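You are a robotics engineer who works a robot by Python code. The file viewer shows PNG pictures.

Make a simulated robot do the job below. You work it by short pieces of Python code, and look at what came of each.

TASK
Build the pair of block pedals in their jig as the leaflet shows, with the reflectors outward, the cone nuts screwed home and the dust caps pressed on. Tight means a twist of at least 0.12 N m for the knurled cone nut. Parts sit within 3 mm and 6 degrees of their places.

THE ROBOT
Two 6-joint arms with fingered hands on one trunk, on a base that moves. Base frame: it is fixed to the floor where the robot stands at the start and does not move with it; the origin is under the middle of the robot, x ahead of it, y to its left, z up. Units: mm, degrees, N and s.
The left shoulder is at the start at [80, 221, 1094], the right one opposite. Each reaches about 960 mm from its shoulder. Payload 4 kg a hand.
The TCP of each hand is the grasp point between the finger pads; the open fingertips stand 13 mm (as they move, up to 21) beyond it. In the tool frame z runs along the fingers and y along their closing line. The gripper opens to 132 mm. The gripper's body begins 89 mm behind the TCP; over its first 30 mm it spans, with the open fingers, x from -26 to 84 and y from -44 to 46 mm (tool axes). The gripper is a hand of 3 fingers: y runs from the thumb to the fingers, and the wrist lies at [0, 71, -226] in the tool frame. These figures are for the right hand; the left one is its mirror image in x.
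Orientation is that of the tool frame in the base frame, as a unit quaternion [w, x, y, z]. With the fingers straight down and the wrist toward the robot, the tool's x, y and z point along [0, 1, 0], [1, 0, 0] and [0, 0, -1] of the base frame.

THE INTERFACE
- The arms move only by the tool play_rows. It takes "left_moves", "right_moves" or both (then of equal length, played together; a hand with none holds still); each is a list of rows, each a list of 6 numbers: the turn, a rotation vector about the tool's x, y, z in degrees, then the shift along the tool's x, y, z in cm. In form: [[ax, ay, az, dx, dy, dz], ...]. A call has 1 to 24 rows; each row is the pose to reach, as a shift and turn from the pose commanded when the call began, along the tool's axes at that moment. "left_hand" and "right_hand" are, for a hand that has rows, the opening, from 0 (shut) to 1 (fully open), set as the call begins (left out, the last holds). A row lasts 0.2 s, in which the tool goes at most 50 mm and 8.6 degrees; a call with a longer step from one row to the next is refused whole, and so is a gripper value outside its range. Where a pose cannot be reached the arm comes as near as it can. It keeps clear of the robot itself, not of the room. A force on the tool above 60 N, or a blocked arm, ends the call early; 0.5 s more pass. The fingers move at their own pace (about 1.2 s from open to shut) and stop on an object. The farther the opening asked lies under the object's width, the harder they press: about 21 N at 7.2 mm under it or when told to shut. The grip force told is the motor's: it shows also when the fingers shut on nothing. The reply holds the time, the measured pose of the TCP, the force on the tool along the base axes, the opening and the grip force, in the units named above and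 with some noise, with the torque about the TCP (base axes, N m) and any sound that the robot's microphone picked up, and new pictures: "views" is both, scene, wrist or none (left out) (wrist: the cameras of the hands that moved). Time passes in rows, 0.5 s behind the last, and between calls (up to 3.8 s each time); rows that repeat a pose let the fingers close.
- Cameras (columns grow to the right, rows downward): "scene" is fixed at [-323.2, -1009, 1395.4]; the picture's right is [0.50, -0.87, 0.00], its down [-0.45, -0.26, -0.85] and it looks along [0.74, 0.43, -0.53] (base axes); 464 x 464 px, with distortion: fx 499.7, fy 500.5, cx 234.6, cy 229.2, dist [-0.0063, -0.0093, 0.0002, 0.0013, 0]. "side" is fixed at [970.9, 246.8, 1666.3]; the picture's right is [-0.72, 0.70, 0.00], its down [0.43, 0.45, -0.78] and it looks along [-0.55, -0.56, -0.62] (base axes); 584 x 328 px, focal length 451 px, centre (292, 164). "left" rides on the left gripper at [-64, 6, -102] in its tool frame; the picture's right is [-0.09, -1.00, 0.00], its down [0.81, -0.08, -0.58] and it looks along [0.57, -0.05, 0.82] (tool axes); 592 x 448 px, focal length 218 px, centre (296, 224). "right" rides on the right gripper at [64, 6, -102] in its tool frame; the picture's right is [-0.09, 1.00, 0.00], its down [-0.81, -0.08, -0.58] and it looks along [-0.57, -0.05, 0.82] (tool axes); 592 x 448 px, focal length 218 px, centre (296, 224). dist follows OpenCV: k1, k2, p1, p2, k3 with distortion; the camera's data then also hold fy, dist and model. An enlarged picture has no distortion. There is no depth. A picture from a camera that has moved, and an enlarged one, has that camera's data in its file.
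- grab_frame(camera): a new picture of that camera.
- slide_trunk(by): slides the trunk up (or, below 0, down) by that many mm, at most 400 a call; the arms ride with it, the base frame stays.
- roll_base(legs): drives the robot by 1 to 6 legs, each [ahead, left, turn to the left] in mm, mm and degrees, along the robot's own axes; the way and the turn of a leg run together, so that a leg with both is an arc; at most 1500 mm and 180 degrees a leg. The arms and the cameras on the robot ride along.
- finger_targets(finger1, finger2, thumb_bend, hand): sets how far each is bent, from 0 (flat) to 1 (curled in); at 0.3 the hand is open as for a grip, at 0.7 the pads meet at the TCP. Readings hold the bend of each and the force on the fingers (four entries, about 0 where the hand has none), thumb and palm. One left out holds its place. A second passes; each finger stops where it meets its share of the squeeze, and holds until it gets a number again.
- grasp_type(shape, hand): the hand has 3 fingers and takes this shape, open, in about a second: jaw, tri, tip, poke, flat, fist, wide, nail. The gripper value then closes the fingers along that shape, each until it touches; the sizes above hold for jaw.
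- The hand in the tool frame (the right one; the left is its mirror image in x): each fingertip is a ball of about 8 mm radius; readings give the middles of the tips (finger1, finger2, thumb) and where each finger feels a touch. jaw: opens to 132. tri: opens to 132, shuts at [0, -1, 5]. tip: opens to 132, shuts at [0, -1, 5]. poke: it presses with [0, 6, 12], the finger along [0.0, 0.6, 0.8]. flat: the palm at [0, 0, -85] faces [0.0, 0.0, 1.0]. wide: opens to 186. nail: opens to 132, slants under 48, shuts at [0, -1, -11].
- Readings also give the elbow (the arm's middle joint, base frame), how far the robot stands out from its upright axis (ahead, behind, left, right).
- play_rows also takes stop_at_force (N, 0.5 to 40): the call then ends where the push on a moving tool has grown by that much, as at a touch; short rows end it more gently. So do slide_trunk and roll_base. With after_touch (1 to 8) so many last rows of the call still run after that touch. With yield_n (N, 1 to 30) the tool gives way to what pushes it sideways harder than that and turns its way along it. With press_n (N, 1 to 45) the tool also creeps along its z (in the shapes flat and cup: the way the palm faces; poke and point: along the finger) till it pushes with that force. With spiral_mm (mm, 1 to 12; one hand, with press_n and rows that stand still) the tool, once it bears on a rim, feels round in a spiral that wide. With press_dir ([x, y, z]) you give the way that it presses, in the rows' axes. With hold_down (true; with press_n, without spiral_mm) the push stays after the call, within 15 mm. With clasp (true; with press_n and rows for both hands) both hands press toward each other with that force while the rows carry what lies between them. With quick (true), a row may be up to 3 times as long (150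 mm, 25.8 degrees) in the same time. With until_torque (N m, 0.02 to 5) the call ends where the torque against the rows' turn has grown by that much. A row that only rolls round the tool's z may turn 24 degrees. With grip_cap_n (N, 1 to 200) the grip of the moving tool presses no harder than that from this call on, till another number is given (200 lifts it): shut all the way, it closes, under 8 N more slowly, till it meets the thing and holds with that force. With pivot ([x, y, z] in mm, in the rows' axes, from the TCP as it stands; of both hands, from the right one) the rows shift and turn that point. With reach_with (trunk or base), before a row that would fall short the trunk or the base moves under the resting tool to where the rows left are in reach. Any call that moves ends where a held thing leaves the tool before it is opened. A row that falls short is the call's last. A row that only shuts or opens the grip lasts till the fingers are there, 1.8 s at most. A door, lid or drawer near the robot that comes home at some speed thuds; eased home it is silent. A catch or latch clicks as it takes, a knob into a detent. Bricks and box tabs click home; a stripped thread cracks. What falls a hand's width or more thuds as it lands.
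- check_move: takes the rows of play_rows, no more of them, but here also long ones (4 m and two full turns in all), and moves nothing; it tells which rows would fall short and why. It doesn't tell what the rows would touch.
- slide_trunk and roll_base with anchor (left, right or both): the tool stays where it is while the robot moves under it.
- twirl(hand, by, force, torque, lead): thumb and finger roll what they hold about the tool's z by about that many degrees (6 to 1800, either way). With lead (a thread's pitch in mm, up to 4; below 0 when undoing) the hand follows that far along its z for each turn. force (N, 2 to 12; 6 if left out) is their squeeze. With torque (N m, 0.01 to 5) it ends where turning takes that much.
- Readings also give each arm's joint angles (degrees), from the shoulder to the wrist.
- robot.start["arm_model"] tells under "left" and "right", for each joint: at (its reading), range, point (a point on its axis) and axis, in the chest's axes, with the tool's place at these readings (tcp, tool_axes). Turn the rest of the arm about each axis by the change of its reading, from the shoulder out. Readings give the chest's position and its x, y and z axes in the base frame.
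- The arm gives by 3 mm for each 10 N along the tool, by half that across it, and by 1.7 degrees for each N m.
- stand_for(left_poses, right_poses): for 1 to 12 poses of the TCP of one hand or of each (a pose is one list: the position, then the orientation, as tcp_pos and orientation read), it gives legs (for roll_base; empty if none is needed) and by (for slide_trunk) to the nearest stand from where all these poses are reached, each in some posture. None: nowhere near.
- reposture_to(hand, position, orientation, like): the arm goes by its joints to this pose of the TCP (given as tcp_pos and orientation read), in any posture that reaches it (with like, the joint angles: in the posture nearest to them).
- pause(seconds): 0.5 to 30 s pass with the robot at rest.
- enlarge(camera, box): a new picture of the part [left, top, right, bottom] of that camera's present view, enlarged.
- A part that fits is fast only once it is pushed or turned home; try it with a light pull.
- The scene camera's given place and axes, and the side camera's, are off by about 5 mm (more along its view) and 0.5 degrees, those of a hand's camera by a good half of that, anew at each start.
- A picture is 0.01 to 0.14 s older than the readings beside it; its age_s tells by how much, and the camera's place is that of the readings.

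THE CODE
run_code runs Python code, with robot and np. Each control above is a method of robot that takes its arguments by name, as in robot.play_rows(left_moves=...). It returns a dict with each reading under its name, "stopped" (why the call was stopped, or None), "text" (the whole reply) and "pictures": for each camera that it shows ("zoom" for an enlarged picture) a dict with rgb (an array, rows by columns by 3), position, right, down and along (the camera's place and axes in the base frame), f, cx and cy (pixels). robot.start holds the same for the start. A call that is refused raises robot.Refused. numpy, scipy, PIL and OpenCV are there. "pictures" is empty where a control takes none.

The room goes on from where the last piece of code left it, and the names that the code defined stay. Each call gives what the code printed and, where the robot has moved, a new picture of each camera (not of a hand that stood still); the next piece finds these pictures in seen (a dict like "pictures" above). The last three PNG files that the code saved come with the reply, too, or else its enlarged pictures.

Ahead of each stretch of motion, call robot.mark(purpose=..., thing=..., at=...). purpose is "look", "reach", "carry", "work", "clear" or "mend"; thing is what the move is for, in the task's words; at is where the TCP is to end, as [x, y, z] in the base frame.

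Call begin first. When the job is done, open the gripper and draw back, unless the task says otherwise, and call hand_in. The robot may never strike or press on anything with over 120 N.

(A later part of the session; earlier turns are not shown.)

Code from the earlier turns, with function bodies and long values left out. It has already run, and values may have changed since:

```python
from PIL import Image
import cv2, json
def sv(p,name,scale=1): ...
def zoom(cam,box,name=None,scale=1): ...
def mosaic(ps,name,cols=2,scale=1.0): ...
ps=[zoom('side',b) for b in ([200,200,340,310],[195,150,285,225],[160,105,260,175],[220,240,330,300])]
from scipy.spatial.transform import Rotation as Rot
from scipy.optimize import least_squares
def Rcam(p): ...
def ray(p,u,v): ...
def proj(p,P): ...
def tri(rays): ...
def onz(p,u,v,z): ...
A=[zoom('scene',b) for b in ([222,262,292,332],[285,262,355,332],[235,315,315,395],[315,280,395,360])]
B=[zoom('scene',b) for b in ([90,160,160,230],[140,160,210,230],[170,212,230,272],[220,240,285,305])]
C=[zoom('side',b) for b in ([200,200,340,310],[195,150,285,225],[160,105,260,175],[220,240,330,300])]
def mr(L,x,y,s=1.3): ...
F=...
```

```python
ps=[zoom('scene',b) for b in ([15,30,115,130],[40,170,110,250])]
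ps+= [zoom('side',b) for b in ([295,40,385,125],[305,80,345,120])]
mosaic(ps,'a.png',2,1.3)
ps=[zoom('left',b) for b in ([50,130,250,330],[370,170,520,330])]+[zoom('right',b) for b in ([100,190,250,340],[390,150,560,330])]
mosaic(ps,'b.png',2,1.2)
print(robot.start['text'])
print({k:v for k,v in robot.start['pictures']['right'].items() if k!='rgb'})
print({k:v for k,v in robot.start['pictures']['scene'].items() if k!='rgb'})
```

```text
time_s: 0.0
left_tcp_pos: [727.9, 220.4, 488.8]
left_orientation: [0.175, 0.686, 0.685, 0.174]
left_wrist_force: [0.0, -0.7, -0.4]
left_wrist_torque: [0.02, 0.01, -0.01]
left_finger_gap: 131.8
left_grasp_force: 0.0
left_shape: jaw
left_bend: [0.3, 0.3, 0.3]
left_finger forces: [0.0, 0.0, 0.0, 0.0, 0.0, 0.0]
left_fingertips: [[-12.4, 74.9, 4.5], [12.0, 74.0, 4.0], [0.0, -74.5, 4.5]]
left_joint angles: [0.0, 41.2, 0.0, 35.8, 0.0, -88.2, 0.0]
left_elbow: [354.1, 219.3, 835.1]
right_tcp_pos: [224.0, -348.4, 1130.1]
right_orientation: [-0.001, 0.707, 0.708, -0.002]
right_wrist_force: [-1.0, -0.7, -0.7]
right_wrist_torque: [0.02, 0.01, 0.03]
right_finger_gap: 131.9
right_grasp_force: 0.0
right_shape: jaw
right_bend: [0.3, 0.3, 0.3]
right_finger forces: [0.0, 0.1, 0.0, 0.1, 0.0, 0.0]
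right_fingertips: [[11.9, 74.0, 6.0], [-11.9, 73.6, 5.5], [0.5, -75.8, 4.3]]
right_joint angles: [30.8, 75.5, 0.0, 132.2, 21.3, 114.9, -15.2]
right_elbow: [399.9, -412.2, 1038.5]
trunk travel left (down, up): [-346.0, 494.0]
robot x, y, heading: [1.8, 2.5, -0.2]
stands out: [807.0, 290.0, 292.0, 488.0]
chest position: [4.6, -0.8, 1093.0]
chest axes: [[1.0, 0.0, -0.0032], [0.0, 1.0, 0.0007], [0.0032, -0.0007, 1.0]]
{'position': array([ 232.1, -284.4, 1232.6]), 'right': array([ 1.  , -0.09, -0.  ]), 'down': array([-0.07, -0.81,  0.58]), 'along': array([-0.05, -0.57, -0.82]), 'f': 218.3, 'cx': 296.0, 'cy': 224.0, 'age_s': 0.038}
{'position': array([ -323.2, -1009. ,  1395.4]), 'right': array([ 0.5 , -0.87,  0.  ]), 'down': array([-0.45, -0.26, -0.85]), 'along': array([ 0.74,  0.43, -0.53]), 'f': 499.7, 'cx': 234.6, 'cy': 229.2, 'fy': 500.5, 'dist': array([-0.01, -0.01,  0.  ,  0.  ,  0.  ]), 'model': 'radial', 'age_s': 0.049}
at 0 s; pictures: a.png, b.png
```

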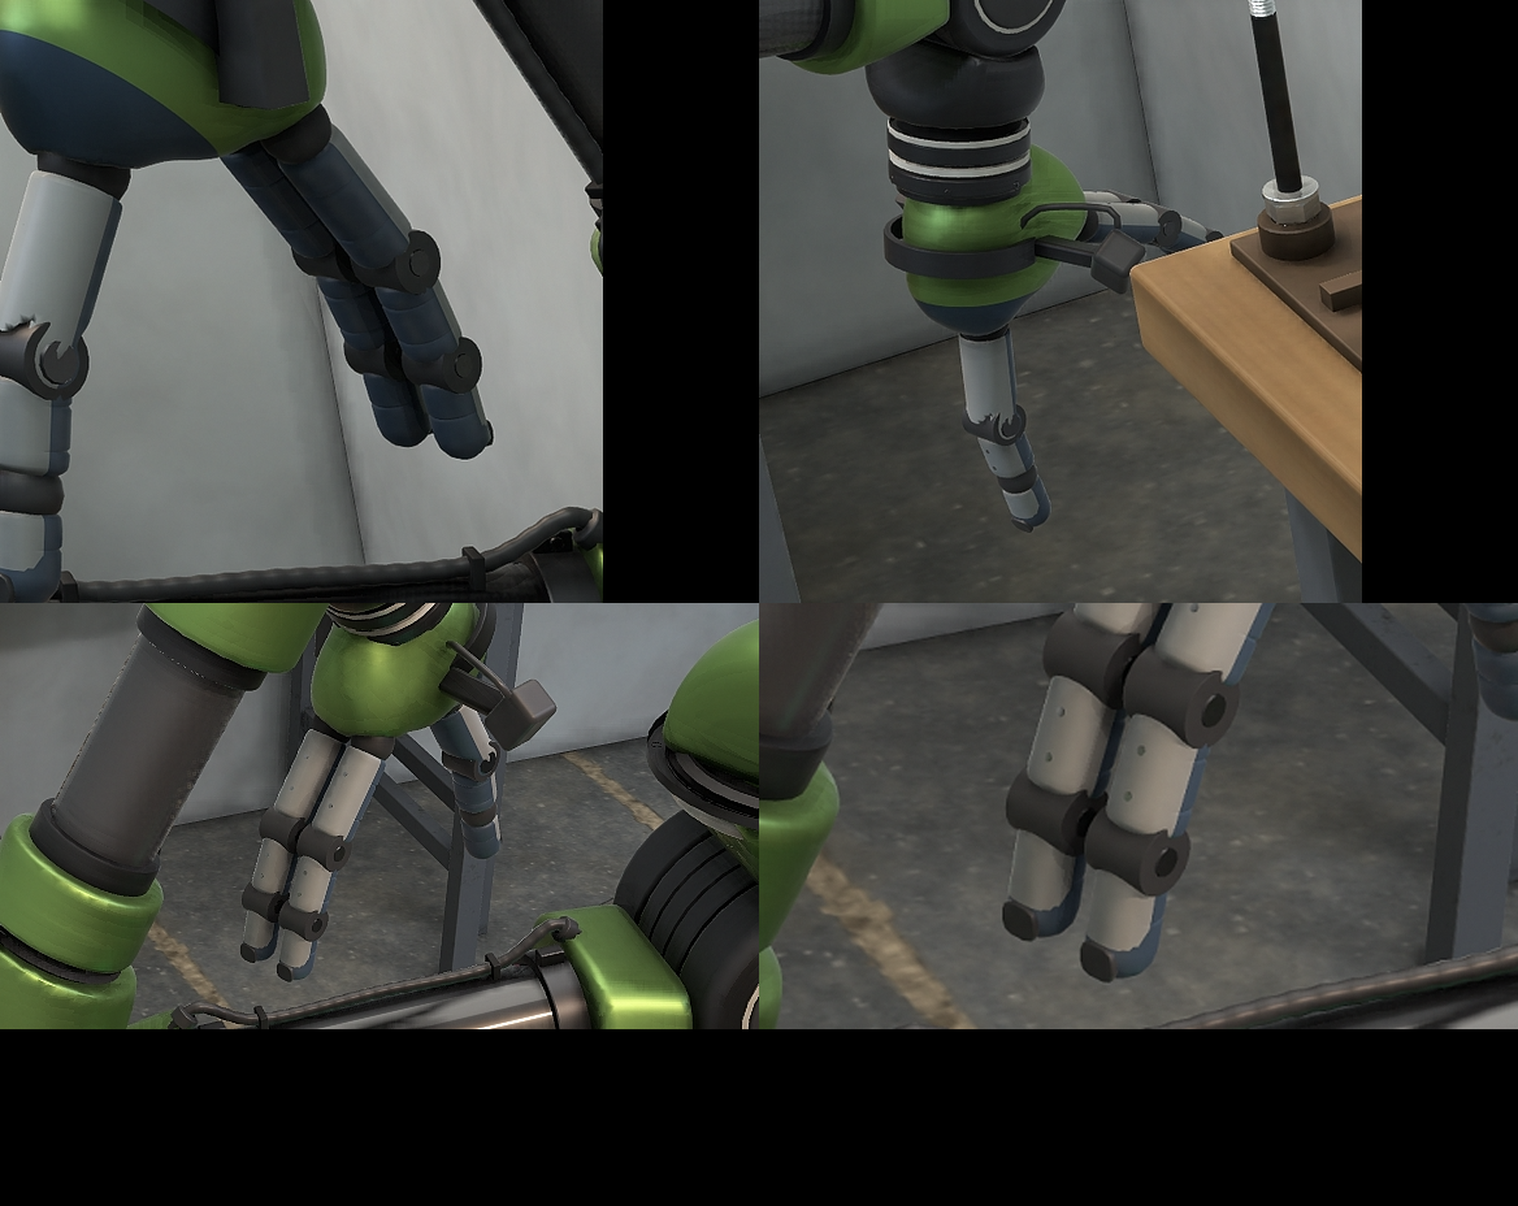

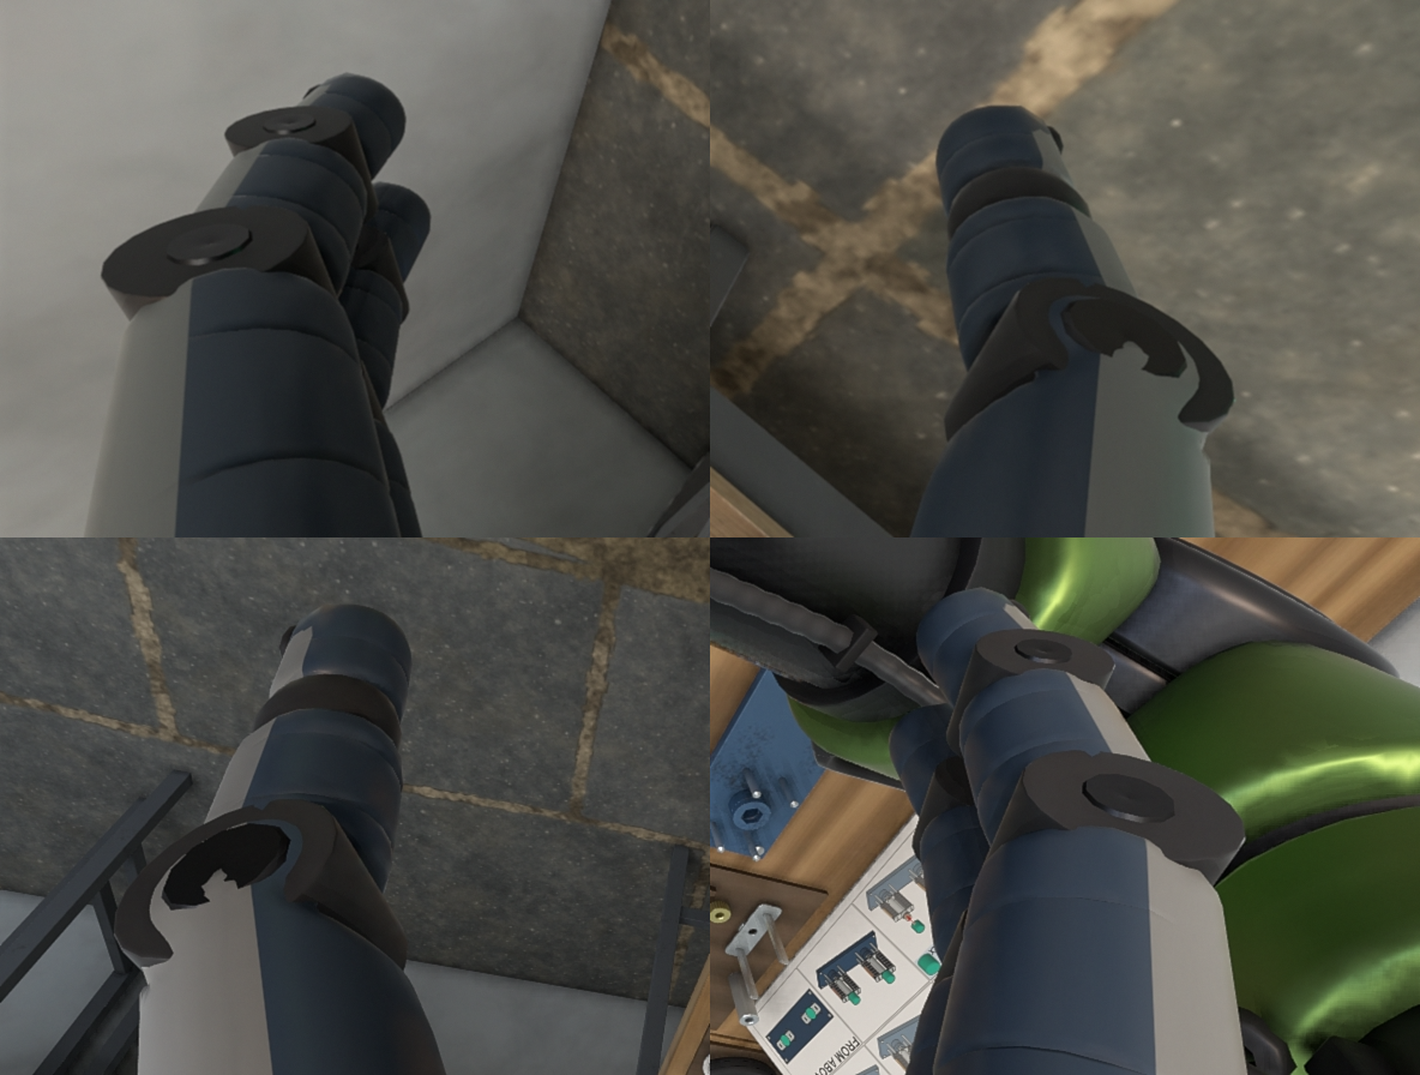

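```python
AM=robot.start['arm_model']
IDX=[0,1,3,4,5,6]
def fk(q,side='right',pts=False):
    m=AM[side]; R=np.eye(3); t=np.zeros(3); P=[]
    for i in range(7):
        p=np.array(m['point'][i]); P.append(R@p+t)
        if i==2: continue
        a=np.array(m['axis'][i]); a=a/np.linalg.norm(a)
        Ri=Rot.from_rotvec(a*np.radians(q[i]-m['at'][i])).as_matrix()
        t=t+R@(p-Ri@p); R=R@Ri
    T=R@np.array(m['tcp'])+t; RT=R@np.array(m['tool_axes']).T
    return (T,RT,P) if pts else (T,RT)
def ik(P,Rt,q0,side='right'):
    m=AM[side]; lo=np.array([m['range'][i][0] for i in IDX]); hi=np.array([m['range'][i][1] for i in IDX])
    def full(x):
        q=np.zeros(7); q[IDX]=x; return q
    def f(x):
        T,R=fk(full(x),side); return np.r_[T-P,200*Rot.from_matrix(R@Rt.T).as_rotvec()]
    s=least_squares(f,np.clip(np.array(q0)[IDX],lo+.01,hi-.01),bounds=(lo,hi))
    return full(s.x),np.linalg.norm(s.fun)
def Rdown(yaw):
    # tool y points along heading yaw (deg), z down
    a=np.radians(yaw); y=np.array([np.cos(a),np.sin(a),0]); z=np.array([0,0,-1.]); return np.array([np.cross(y,z),y,z]).T
def quat(R):
    q=Rot.from_matrix(R).as_quat(); return [float(q[3]),float(q[0]),float(q[1]),float(q[2])]
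def Rq(q): return Rot.from_quat([q[1],q[2],q[3],q[0]]).as_matrix()
TH=-22.5
U=np.array([np.cos(np.radians(TH)),np.sin(np.radians(TH)),0]);V=np.array([-U[1],U[0],0]);J=np.array([403.3,-569.3,0])
def uv(P): d=np.array(P)-J; return np.array([d@U,d@V,d[2]])
def W(u,v,z): return J+u*U+v*V+np.array([0,0,z])
pos={k:tri([mr(*a),mr(*b)])[0] for k,(a,b) in F.items() if b is not None}
pos['ringL2']=onz(C[3],(1084+.5)/1.3-.5-584,(496+.5)/1.3-.5-328,806.5)
o,d=mr(C,462,519); pos['ringR2']=o+d*(805-o[2])/d[2]
for k,P in pos.items(): print(k,uv(P))
# leaflet corners
S0=robot.start['pictures']['scene'];D0=robot.start['pictures']['side']
print('leaf top L',uv(tri([ray(S0,318,99),ray(D0,97,70)])[0]),'bottom L',uv(tri([ray(S0,261,224),ray(D0,188,213)])[0]),'bottom R',uv(onz(S0,417,322,798)))
print('table corner',uv(tri([ray(S0,86,207),ray(D0,339,280)])[0]))
for dz in (200,300):
  for sh in ([0,0],[-66,-165]):
    ch=np.array([4.6+sh[0],-0.8+sh[1],1093+dz]); print('dz',dz,sh)
    for k in ['spL_top','spR_top','sockL','sockR','inL_hole','tubeR','ringR2','endR']:
        P=pos[k].copy()
        q,e=ik(P-ch,Rdown(180+TH),[30,50,0,60,0,-50,0]); print('  ',k,q,round(e,1))
```

```text
riv_LN [-35.95 115.72 807.97]
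riv_LF [ 36.12 115.93 808.28]
riv_RN [ -36.02 -115.94  806.53]
riv_RF [  36.08 -115.92  806.85]
pinL_LN [-16.19 100.02 839.65]
pinL_LF [ 15.82  99.99 839.63]
pinL_RN [-15.92  40.42 839.16]
pinL_RF [ 16.2   40.41 839.12]
pinR_LN [-15.81 -39.19 838.68]
pinR_LF [ 16.21 -39.14 838.48]
pinR_RN [-15.91 -99.42 838.47]
pinR_RF [ 16.07 -99.6  838.69]
sockL [ -0.01  69.81 824.41]
sockR [ -0.02 -69.73 823.8 ]
spL_top [-93.17 367.03 900.94]
spR_top [ -92.6  -166.43  898.26]
blkL1 [-39.23 320.65 854.18]
blkL2 [-55.15 187.98 853.75]
blkR1 [ -40.32 -185.52  852.39]
blkR2 [ -78.49 -305.33  851.29]
nutL [  3.96 344.16 817.06]
nutR [  35.66 -195.14  815.02]
capL [-64.87 258.1  823.84]
capR [ -19.86 -244.25  821.65]
tubeL [ 48.72 288.28 854.11]
tubeR [ 105.12 -289.58  852.04]
ringL1 [ -9.65 182.96 806.56]
ringR1 [  34.58 -259.63  805.14]
endL [ 52.54 214.95 811.88]
endR [  41.91 -324.81  810.41]
barL_R [ 87.87 301.04 865.36]
barR_R [  81.25 -239.47  862.86]
inL_hole [ 90.48 328.47 810.58]
inR_hole [  82.95 -212.6   807.17]
trayL_NL [-109.51  383.82  802.97]
ringL2 [ -5.27 258.33 806.5 ]
ringR2 [ -57.47 -353.49  805.  ]
leaf top L [ 241.03  -43.84 1148.92] bottom L [147.23  59.35 802.82] bottom R [ 150.38 -355.13  798.  ]
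table corner [-136.83  398.26  791.6 ]
dz 200 [0, 0]
   spL_top [  3.71  -3.69   0.   135.83   3.38 -89.99 172.  ] 108.0
   spR_top [ 76.32  18.51   0.   108.07  31.52 -98.85 138.98] 0.0
   sockL [ 42.23   3.7    0.   114.33  12.65 -80.15 162.38] 0.0
   sockR [ 59.26  13.26   0.   101.94  22.74 -82.1  146.84] 0.0
   inL_hole [ 12.95  13.87   0.    97.48   7.4  -70.   172.  ] 68.6
   tubeR [ 68.92  55.99   0.    33.87  31.15 -63.66 126.07] 0.0
   ringR2 [ 83.84  43.5    0.    49.9   35.58 -74.84 114.83] 0.0
   endR [ 75.03  52.59   0.    33.57  34.46 -63.86 118.11] 0.0
dz 200 [-66, -165]
   spL_top [-23.69  16.9    0.   115.29 -14.28 -96.85 172.  ] 171.5
   spR_top [ 57.78   1.4    0.   131.22  21.89 -97.77 154.57] 0.0
   sockL [ 20.55  -0.58   0.   118.4    6.98 -77.   172.  ] 43.8
   sockR [ 36.76   1.74   0.   116.52   9.2  -79.45 167.24] 0.0
   inL_hole [ -1.53  22.91   0.    82.49  11.01 -62.3  172.  ] 122.7
   tubeR [ 56.39  30.66   0.    80.16  21.47 -77.05 147.66] 0.0
   ringR2 [ 73.83  17.     0.    93.45  30.17 -83.86 132.61] 0.0
   endR [ 63.41  24.58   0.    82.93  25.51 -76.66 140.06] 0.0
dz 300 [0, 0]
   spL_top [  9.95 -14.75   0.   124.98  14.53 -65.61 172.  ] 98.5
   spR_top [ 76.36  12.68   0.    98.36  31.22 -85.57 130.87] 0.0
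   sockL [ 42.26   0.12   0.   101.28  13.91 -63.96 158.35] 0.0
   sockR [ 59.29  10.34   0.    88.83  24.51 -67.41 140.18] 0.0
   inL_hole [ 13.93  11.84   0.    83.    10.83 -53.48 172.  ] 61.3
   tubeR [ 68.75  58.38   0.    12.13  39.94 -44.57 110.97] 17.4
   ringR2 [ 83.81  54.05   0.    12.13  44.38 -52.97  95.15] 4.1
   endR [ 74.77  54.88   0.    12.13  43.98 -44.9  101.59] 22.0
dz 300 [-66, -165]
   spL_top [ -8.34  -2.72   0.   109.09  19.6  -56.49 172.  ] 166.1
   spR_top [ 57.82  -6.23   0.   120.61  22.   -80.84 147.75] 0.0
   sockL [ 21.05  -4.07   0.   104.97   8.69 -60.24 172.  ] 37.5
   sockR [ 36.78  -1.89   0.   103.38  10.19 -62.92 164.25] 0.0
   inL_hole [ -0.05  23.08   0.    63.68  18.13 -43.73 172.  ] 110.9
   tubeR [ 56.41  28.59   0.    66.74  23.67 -62.74 141.33] 0.0
   ringR2 [ 73.87  15.31   0.    79.05  32.12 -70.07 124.05] 0.0
   endR [ 63.44  23.63   0.    67.67  28.29 -62.19 132.22] 0.0
at 0 s; pictures: none, as the robot has not moved
```

```python
r=robot.grab_frame(camera='right'); print(r.keys()); print(r['text'])
L=[]
for i in range(8):
    r=robot.enlarge(camera='right',box=[100,100,200,200]); p=r['pictures']['zoom']
    L.append(np.r_[p['position'],p['along']*1000,p['right']*1000])
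    if i==0: print(r.keys())
print(np.array(L))
def look(cam,P,half=None,name=None):
    base={'scene':S0,'side':D0}[cam] if cam in('scene','side') else robot.grab_frame(camera=cam)['pictures'][cam]
    h,w=base['rgb'].shape[:2]
    c=proj(base,P)
    hw=half if half else w/12; hh=hw*h/w
    c=np.clip(c,[hw,hh],[w-hw,h-hh])
    return zoom(cam,np.round([c[0]-hw,c[1]-hh,c[0]+hw,c[1]+hh]),name)
ks=['blkL1','blkL2','blkR1','blkR2','endL','endR']
mosaic([look('scene',pos[k]-[0,0,20*(k[0]=='b')],25) for k in ks],'a.png',3)
mosaic([look('side',pos[k]-[0,0,20*(k[0]=='b')],30) for k in ks],'b.png',2)
```

```text
dict_keys(['stopped', 'text', 'taken', 'pictures'])
taken
dict_keys(['stopped', 'text', '4.48 times; it has an f, cx and cy of its own', 'pictures'])
[[ 232.1 -284.4 1232.6  -54.5 -572.8 -817.9  995.8  -91.7   -2.2]
 [ 232.1 -284.4 1232.6  -54.5 -572.8 -817.9  995.8  -91.7   -2.2]
 [ 232.1 -284.4 1232.6  -54.5 -572.8 -817.9  995.8  -91.7   -2.2]
 [ 232.1 -284.4 1232.6  -54.5 -572.8 -817.9  995.8  -91.7   -2.2]
 [ 232.1 -284.4 1232.6  -54.5 -572.8 -817.9  995.8  -91.7   -2.2]
 [ 232.1 -284.4 1232.6  -54.5 -572.8 -817.9  995.8  -91.7   -2.2]
 [ 232.1 -284.4 1232.6  -54.5 -572.8 -817.9  995.8  -91.7   -2.2]
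 [ 232.1 -284.4 1232.6  -54.5 -572.8 -817.9  995.8  -91.7   -2.2]]
at 0 s; pictures: a.png, b.png
```

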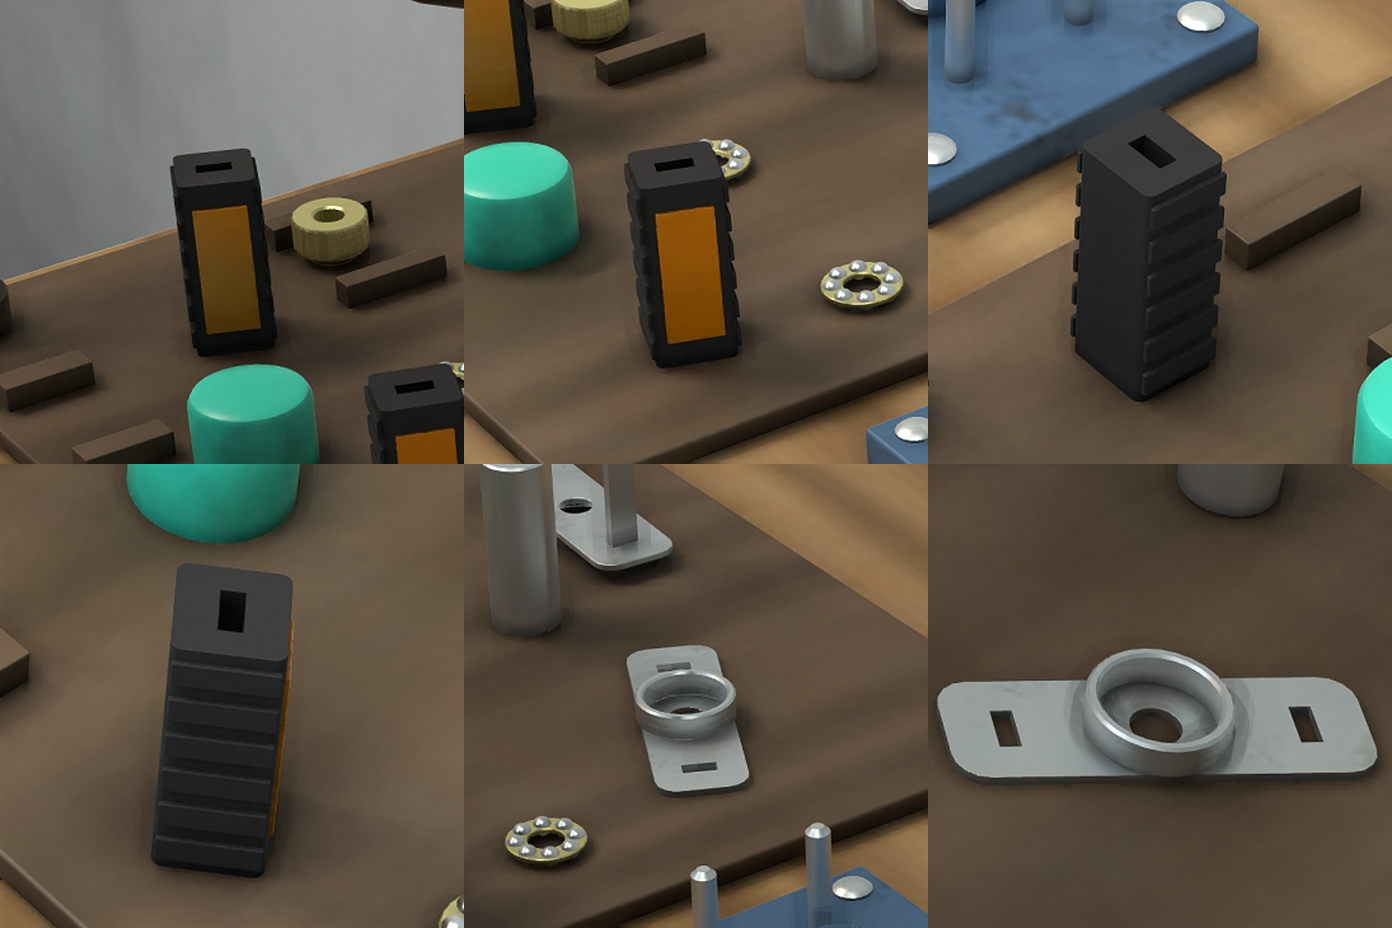

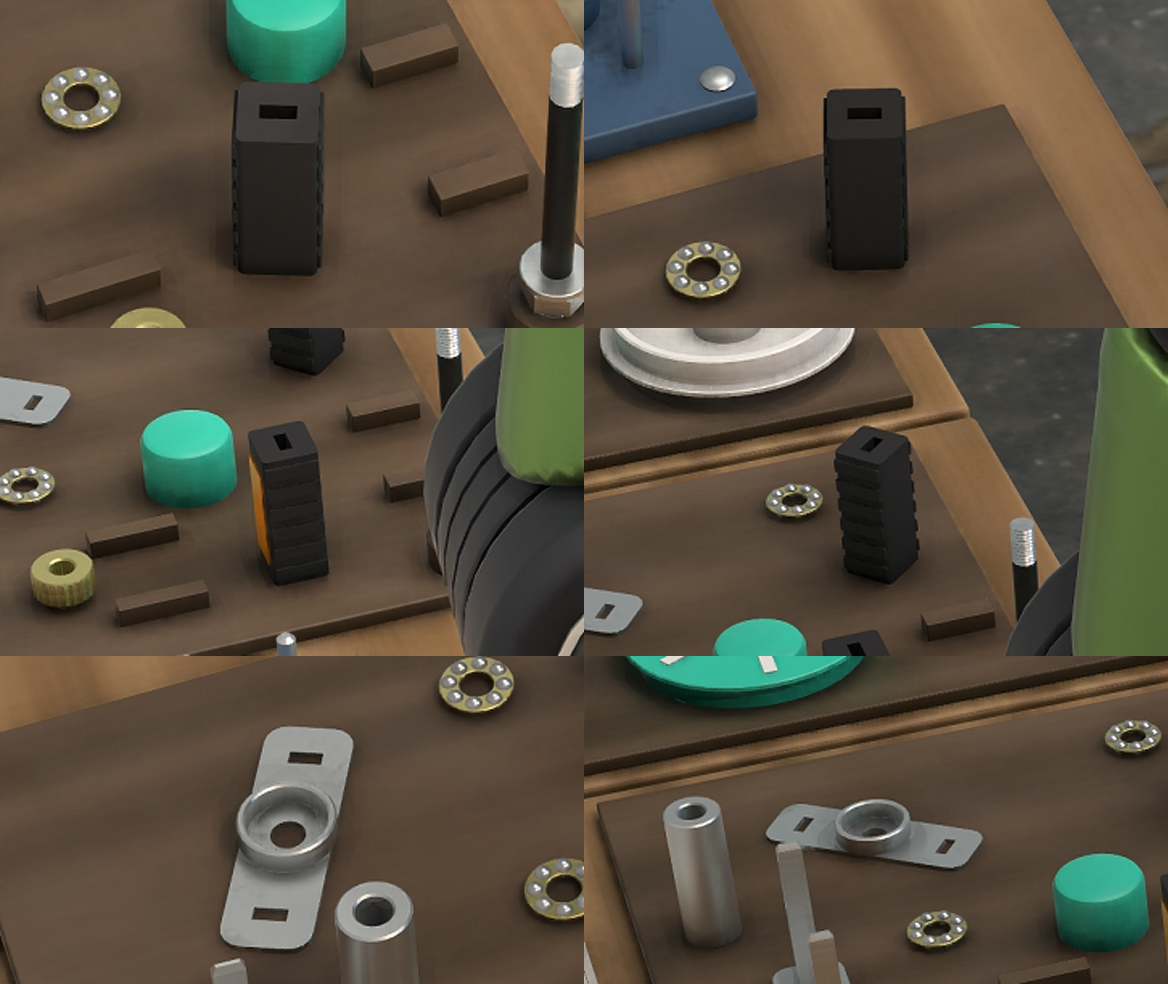

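```python
def mp(L,x,y,s=1.3):
    h,w=L[0]['rgb'].shape[:2]
    x=(x+.5)/s-.5;y=(y+.5)/s-.5
    k=int(y//h)*2+int(x//w)
    return L[k],x%w,y%h
OBS=[]  # (cam,pic,u,v,name,sigma px)
for k,(a,b) in F.items():
    if b is None or k in('trayL_NL','inL_hole','inR_hole','barL_R','barR_R'): continue
    OBS.append(('scene',*mp(*a),k,1.0)); OBS.append(('side',*mp(*b),k,1.0))
CAL={'scene':np.zeros(6),'side':np.zeros(6),'right':np.zeros(6)}
def fix(p,cam,c=None):
    c=CAL[cam] if c is None else c
    R=Rcam(p); 
    u_,s_,vt=np.linalg.svd(R); R=u_@vt
    q=dict(p); q['position']=np.array(p['position'],float)+R.T@c[:3]
    R2=Rot.from_rotvec(np.radians(c[3:6])).as_matrix()@R
    q['right'],q['down'],q['along']=R2
    return q
names=sorted({o[4] for o in OBS})
groups=[[n for n in names if n.startswith(g)] for g in ('riv','pin','sock','sp','blk','nut','cap','tube','ring','end')]
def res(x):
    cal={'scene':x[:6],'side':x[6:12]}; P=dict(zip(names,x[12:].reshape(-1,3))); r=[]
    for cam,p,u,v,n,s in OBS: r+=list((proj(fix(p,cam,cal[cam]),P[n])-[u,v])/s)
    r+=list(x[:12]/np.array([4,4,7,.4,.4,.4]*2))
    for g in groups:
        z=np.array([P[n][2] for n in g]); r+=list((z-z.mean())/.15)
    r.append((np.linalg.norm(P['riv_LN']-P['riv_RN'])-232)/1.)
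    return np.array(r)
s=least_squares(res,np.r_[np.zeros(12),np.concatenate([pos[n] for n in names])])
CAL['scene']=s.x[:6];CAL['side']=s.x[6:12]; print(CAL,np.sqrt(np.mean(s.fun**2)))
pos.update(dict(zip(names,s.x[12:].reshape(-1,3))))
for n in names: print(n,uv(pos[n]))
def ortho(p,c,half=25,ppm=8,grid=5):
    # top view round c (base xyz), up = +u, left = +v
    n=int(2*half*ppm); a=(np.arange(n)-(n-1)/2)/ppm
    X=np.array(c)[None,None]-a[:,None,None]*U-a[None,:,None]*V
    px=proj(p,X).astype(np.float32)
    im=cv2.remap(np.asarray(p['rgb']).astype(np.uint8),px[...,0],px[...,1],cv2.INTER_CUBIC)
    im=(255*(im/255.)**0.7).astype(np.uint8)
    if grid:
        for gx in np.arange(-(half//grid)*grid,half+.1,grid):
            for gy in np.arange(-(half//grid)*grid,half+.1,grid):
                cv2.circle(im,(int(round((n-1)/2+gx*ppm)),int(round((n-1)/2+gy*ppm))),2 if (gx==0 and gy==0) else 1,(255,0,0),-1)
    return im
def lk(cam,P,half=None): return fix(look(cam,P,half),cam)
ims=[]
for cam in('scene','side'):
    for k in ['blkL1','blkL2','blkR1','blkR2']: ims.append(ortho(lk(cam,pos[k],20),pos[k],18,10))
for cam in('scene','side'):
    for k in ['sockL','sockR','tubeR','nutR']: ims.append(ortho(lk(cam,pos[k],20),pos[k],18,10))
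mosaic(ims,'a.png',4)
```

```text
{'scene': array([ 0.24,  0.63,  0.84,  0.11, -0.19,  0.08]), 'side': array([ 0.21, -0.43, -1.68, -0.08, -0.09,  0.19]), 'right': array([0., 0., 0., 0., 0., 0.])} 0.23262184153650298
blkL1 [-40.26 316.44 852.02]
blkL2 [-56.29 183.59 852.05]
blkR1 [ -41.72 -189.48  852.07]
blkR2 [ -80.18 -309.19  852.03]
capL [-65.97 253.96 821.87]
capR [ -21.32 -248.25  821.85]
endL [ 51.32 210.37 810.12]
endR [  40.77 -328.3   810.18]
nutL [  3.04 340.1  814.61]
nutR [  34.36 -199.12  814.63]
pinL_LF [ 14.7   95.58 838.05]
pinL_LN [-17.27  95.68 838.06]
pinL_RF [ 14.95  35.83 838.02]
pinL_RN [-17.18  35.94 838.03]
pinR_LF [ 14.84 -43.85 837.99]
pinR_LN [-17.21 -43.68 838.02]
pinR_RF [  14.73 -103.87  838.03]
pinR_RN [ -17.25 -103.8   838.03]
ringL1 [-10.97 178.6  804.88]
ringR1 [  33.1  -263.34  804.9 ]
riv_LF [ 34.89 111.73 806.46]
riv_LN [-37.25 111.52 806.45]
riv_RF [  34.73 -120.26  806.42]
riv_RN [ -37.59 -120.35  806.41]
sockL [ -1.24  65.35 823.13]
sockR [ -1.35 -74.07 823.13]
spL_top [-94.27 362.92 898.57]
spR_top [ -94.45 -170.92  898.51]
tubeL [ 47.77 283.96 851.73]
tubeR [ 103.81 -293.29  851.74]
at 0 s; pictures: a.png
```

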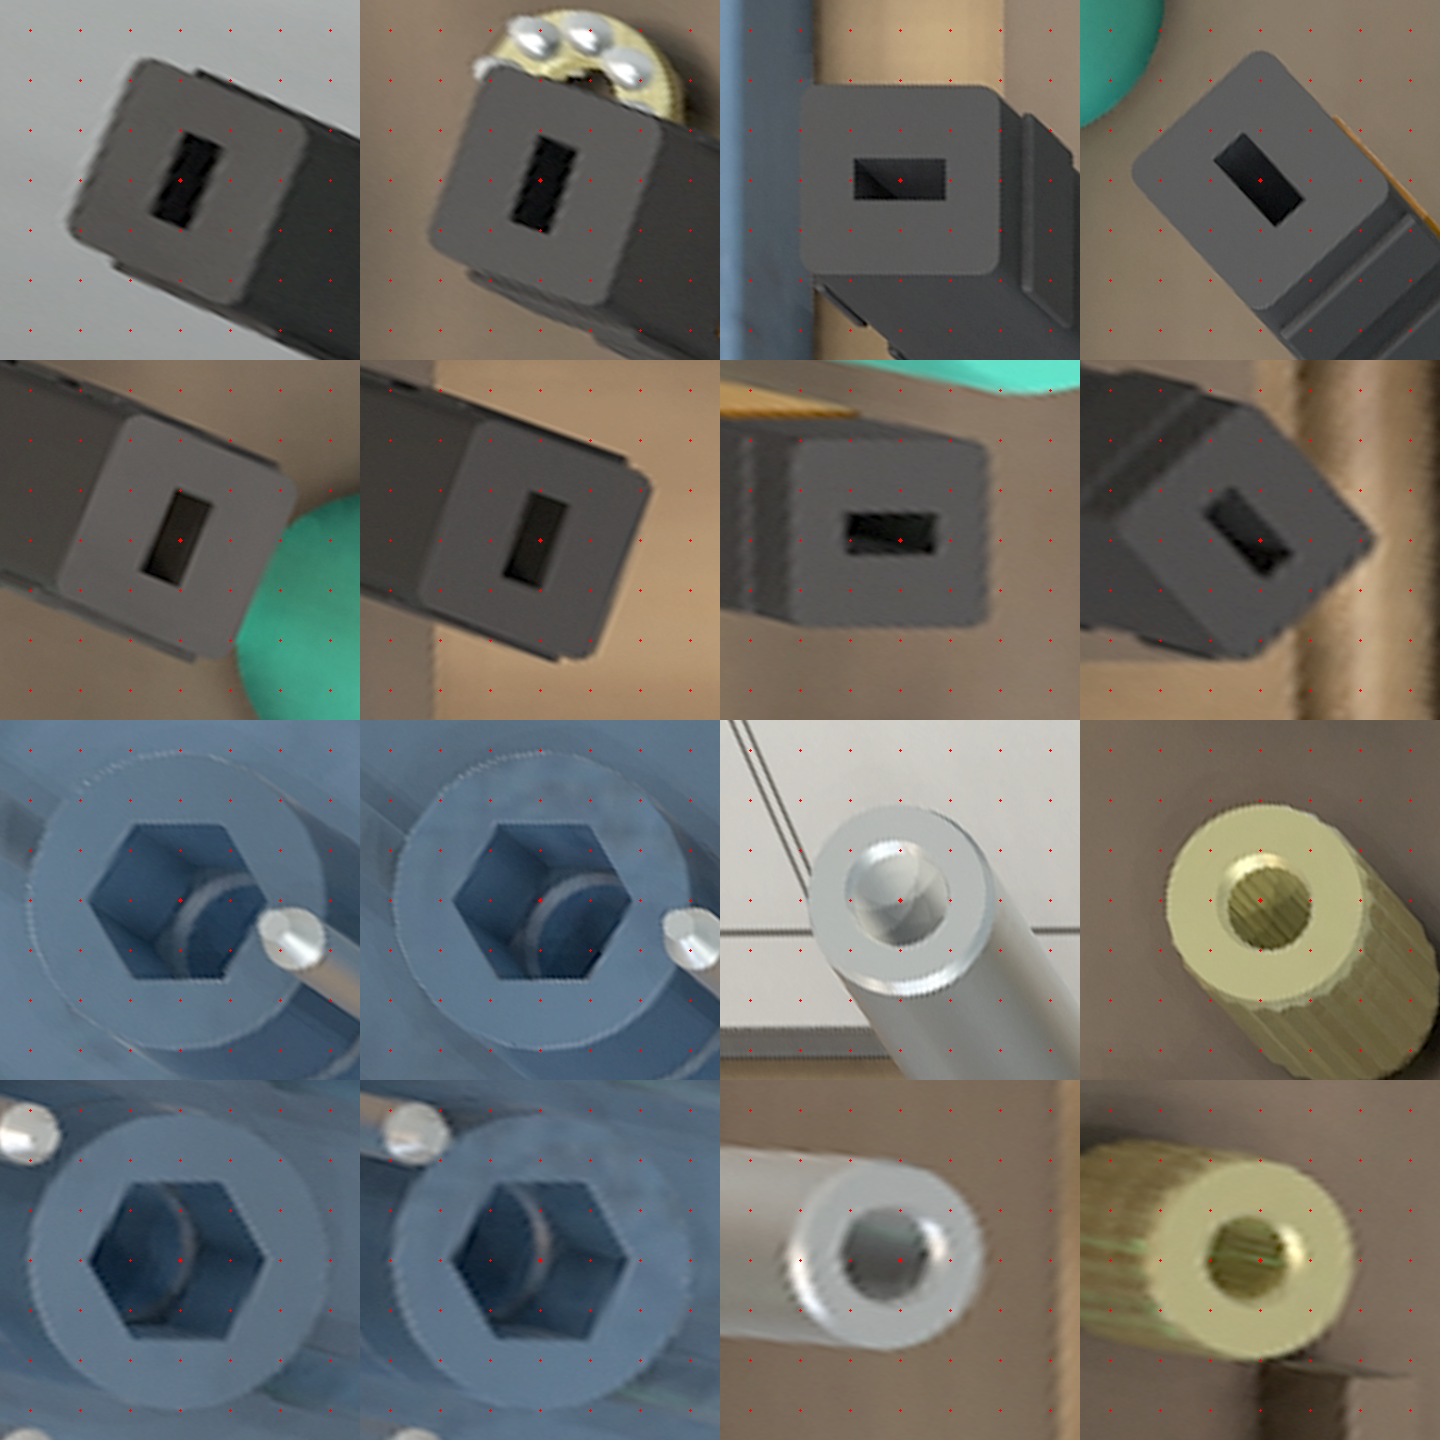

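```python
J=np.r_[((pos['sockL']+pos['sockR'])/2)[:2],0]
for k in('inL_hole','inR_hole','barL_R','barR_R'):
    a,b=F[k]; pa=mp(*a);pb=mp(*b); pos[k]=tri([ray(fix(pa[0],'scene'),*pa[1:]),ray(fix(pb[0],'side'),*pb[1:])])[0]; print(k,uv(pos[k]))
pos['ringL2']=onz(fix(C[3],'side'),(1084+.5)/1.3-.5-584,(496+.5)/1.3-.5-328,804.9)
pa=mp(C,462,519); pos['ringR2']=onz(fix(pa[0],'side'),pa[1],pa[2],804.9)
ims=[]
for cam in('scene','side'):
    for k,z in [('inL_hole',808),('inR_hole',808),('endL',803),('endR',803)]:
        P=np.r_[pos[k][:2],z]; ims.append(ortho(lk(cam,P,35),P,45,4,10))
for cam in('scene','side'):
    for k in ['ringL1','ringR2','capR','capL']: ims.append(ortho(lk(cam,pos[k],20),pos[k],18,10))
mosaic(ims,'a.png',4)
ps=[look('scene',np.r_[pos[k][:2],818],13) for k in('spL_top','spR_top')]+[look('side',np.r_[pos['spL_top'][:2],818],20)]+[look('scene',np.r_[pos['inR_hole'][:2],808],20),look('scene',np.r_[pos['nutR'][:2],808],13),look('scene',pos['barR_R'],13)]
mosaic(ps,'b.png',3,0.85)
```

```text
inL_hole [ 91.03 328.74 807.84]
inR_hole [  82.94 -212.19  806.76]
barL_R [ 88.34 301.07 862.77]
barR_R [  81.2  -239.05  862.57]
at 0 s; pictures: a.png, b.png
```

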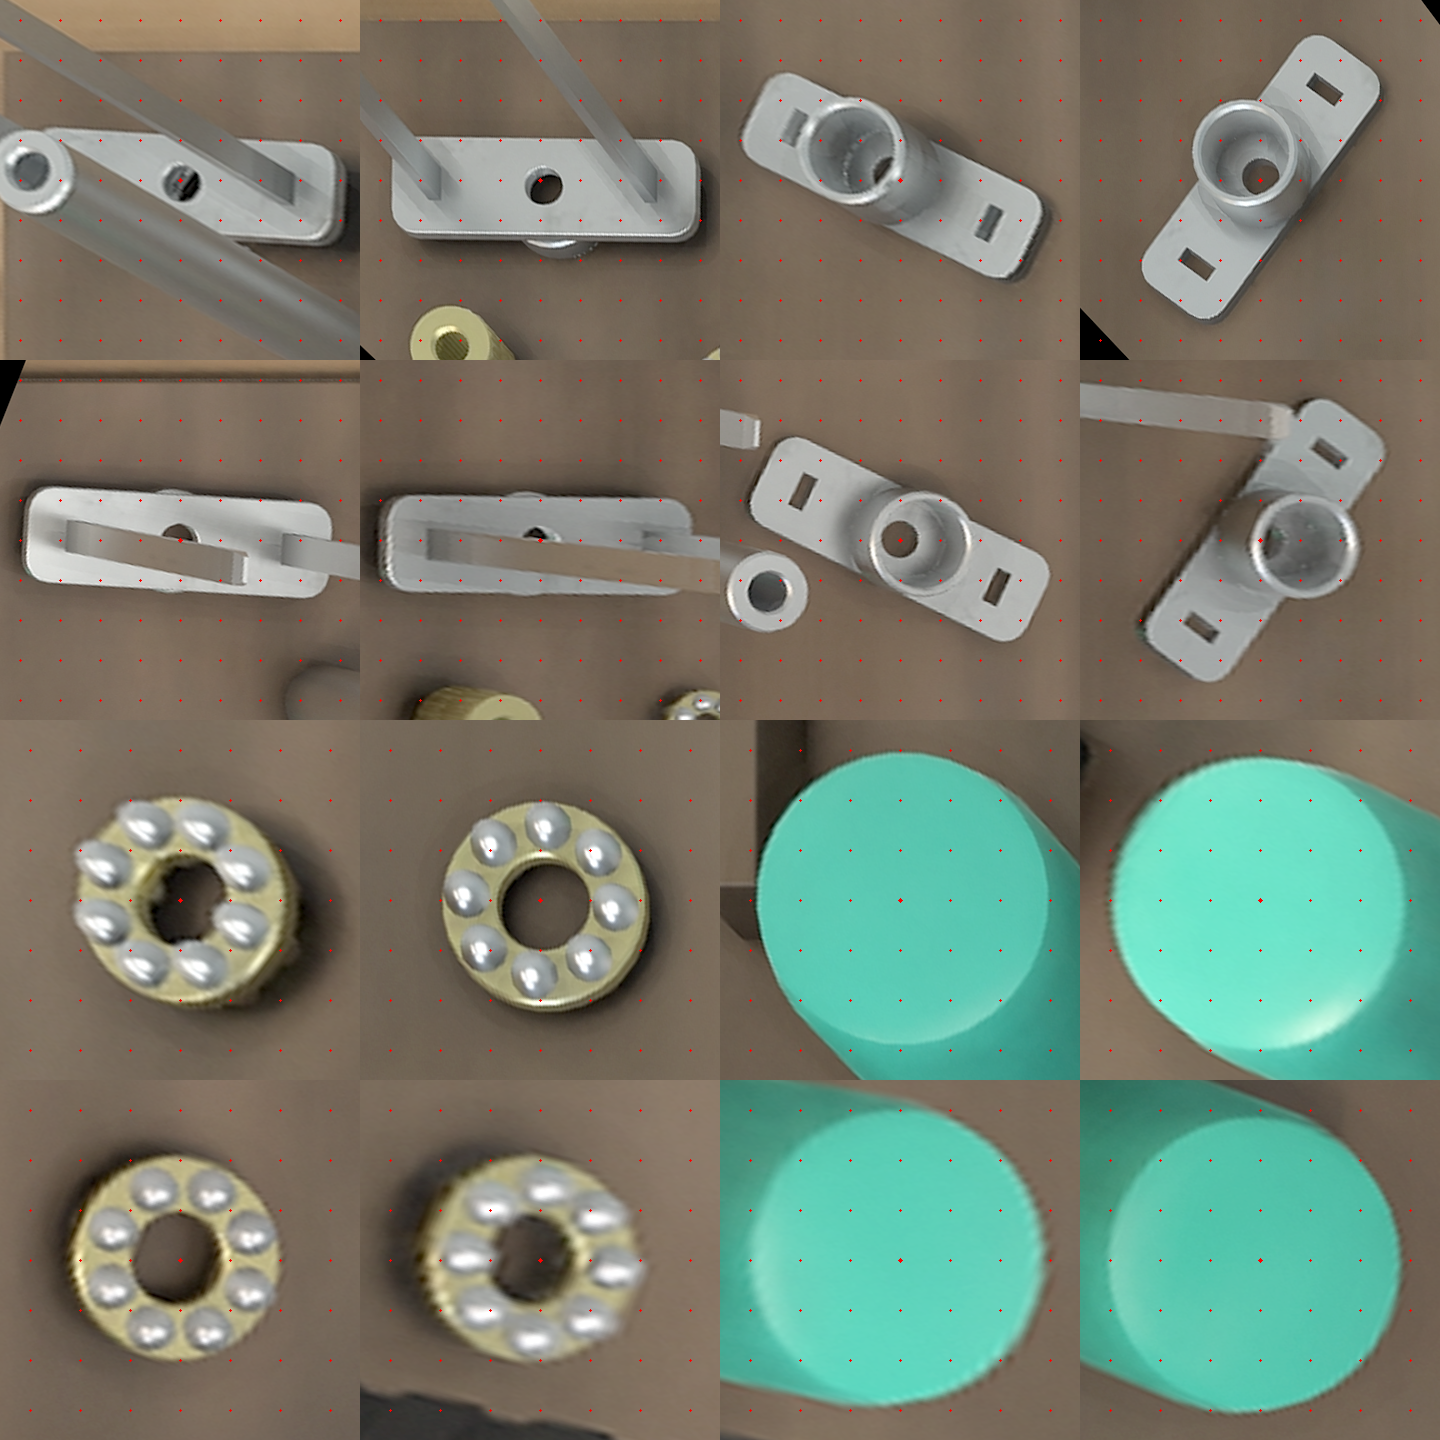

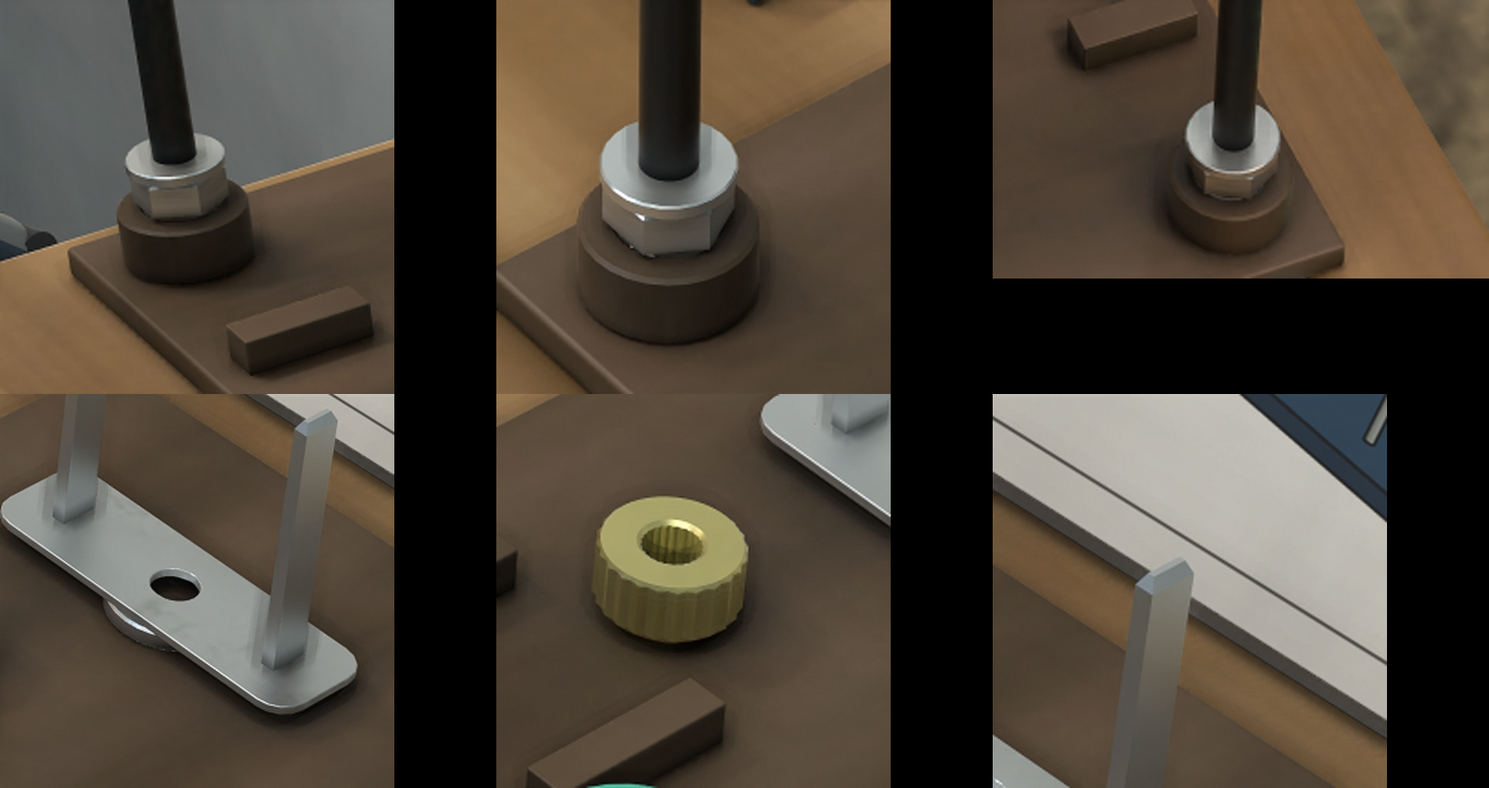

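```python
p1=zoom('scene',[0,240,224,464]); p2=zoom('side',[280,180,544,328])
def overlay(p,curves,name=None,col=(255,0,0)):
    im=np.ascontiguousarray(np.asarray(p['rgb']).astype(np.uint8)).copy()
    for c in curves:
        px=proj(p,np.array(c)); 
        for x,y in px.reshape(-1,2):
            if abs(x)<5000 and abs(y)<5000: cv2.circle(im,(int(round(x)),int(round(y))),1,col,-1)
    if name: Image.fromarray(im).save(name)
    return im
def sq(h,z): 
    t=np.linspace(-h,h,30); return np.array([[h,a,z] for a in t]+[[a,-h,z] for a in t]+[[a,h,z] for a in t])
cur=[sq(290,0),sq(290,250)]
mosaic([overlay(fix(p1,'scene'),cur),overlay(fix(p2,'side'),cur)],'a.png',2,1.3)
print('leg foot',onz(S0,140,420,0),uv(onz(S0,140,420,0)))
print('bin pedal',onz(S0,112,358,30),uv(onz(S0,112,358,30)))
print('shoulder uv',uv([80.8,-220.8,1093]))
```

```text
leg foot [ 444.04 -205.29    0.  ] [-100.36  356.25    0.  ]
bin pedal [585.88  37.7   30.  ] [-62.32 635.03  30.  ]
shoulder uv [-430.02  202.92 1093.  ]
at 0 s; pictures: a.png
```

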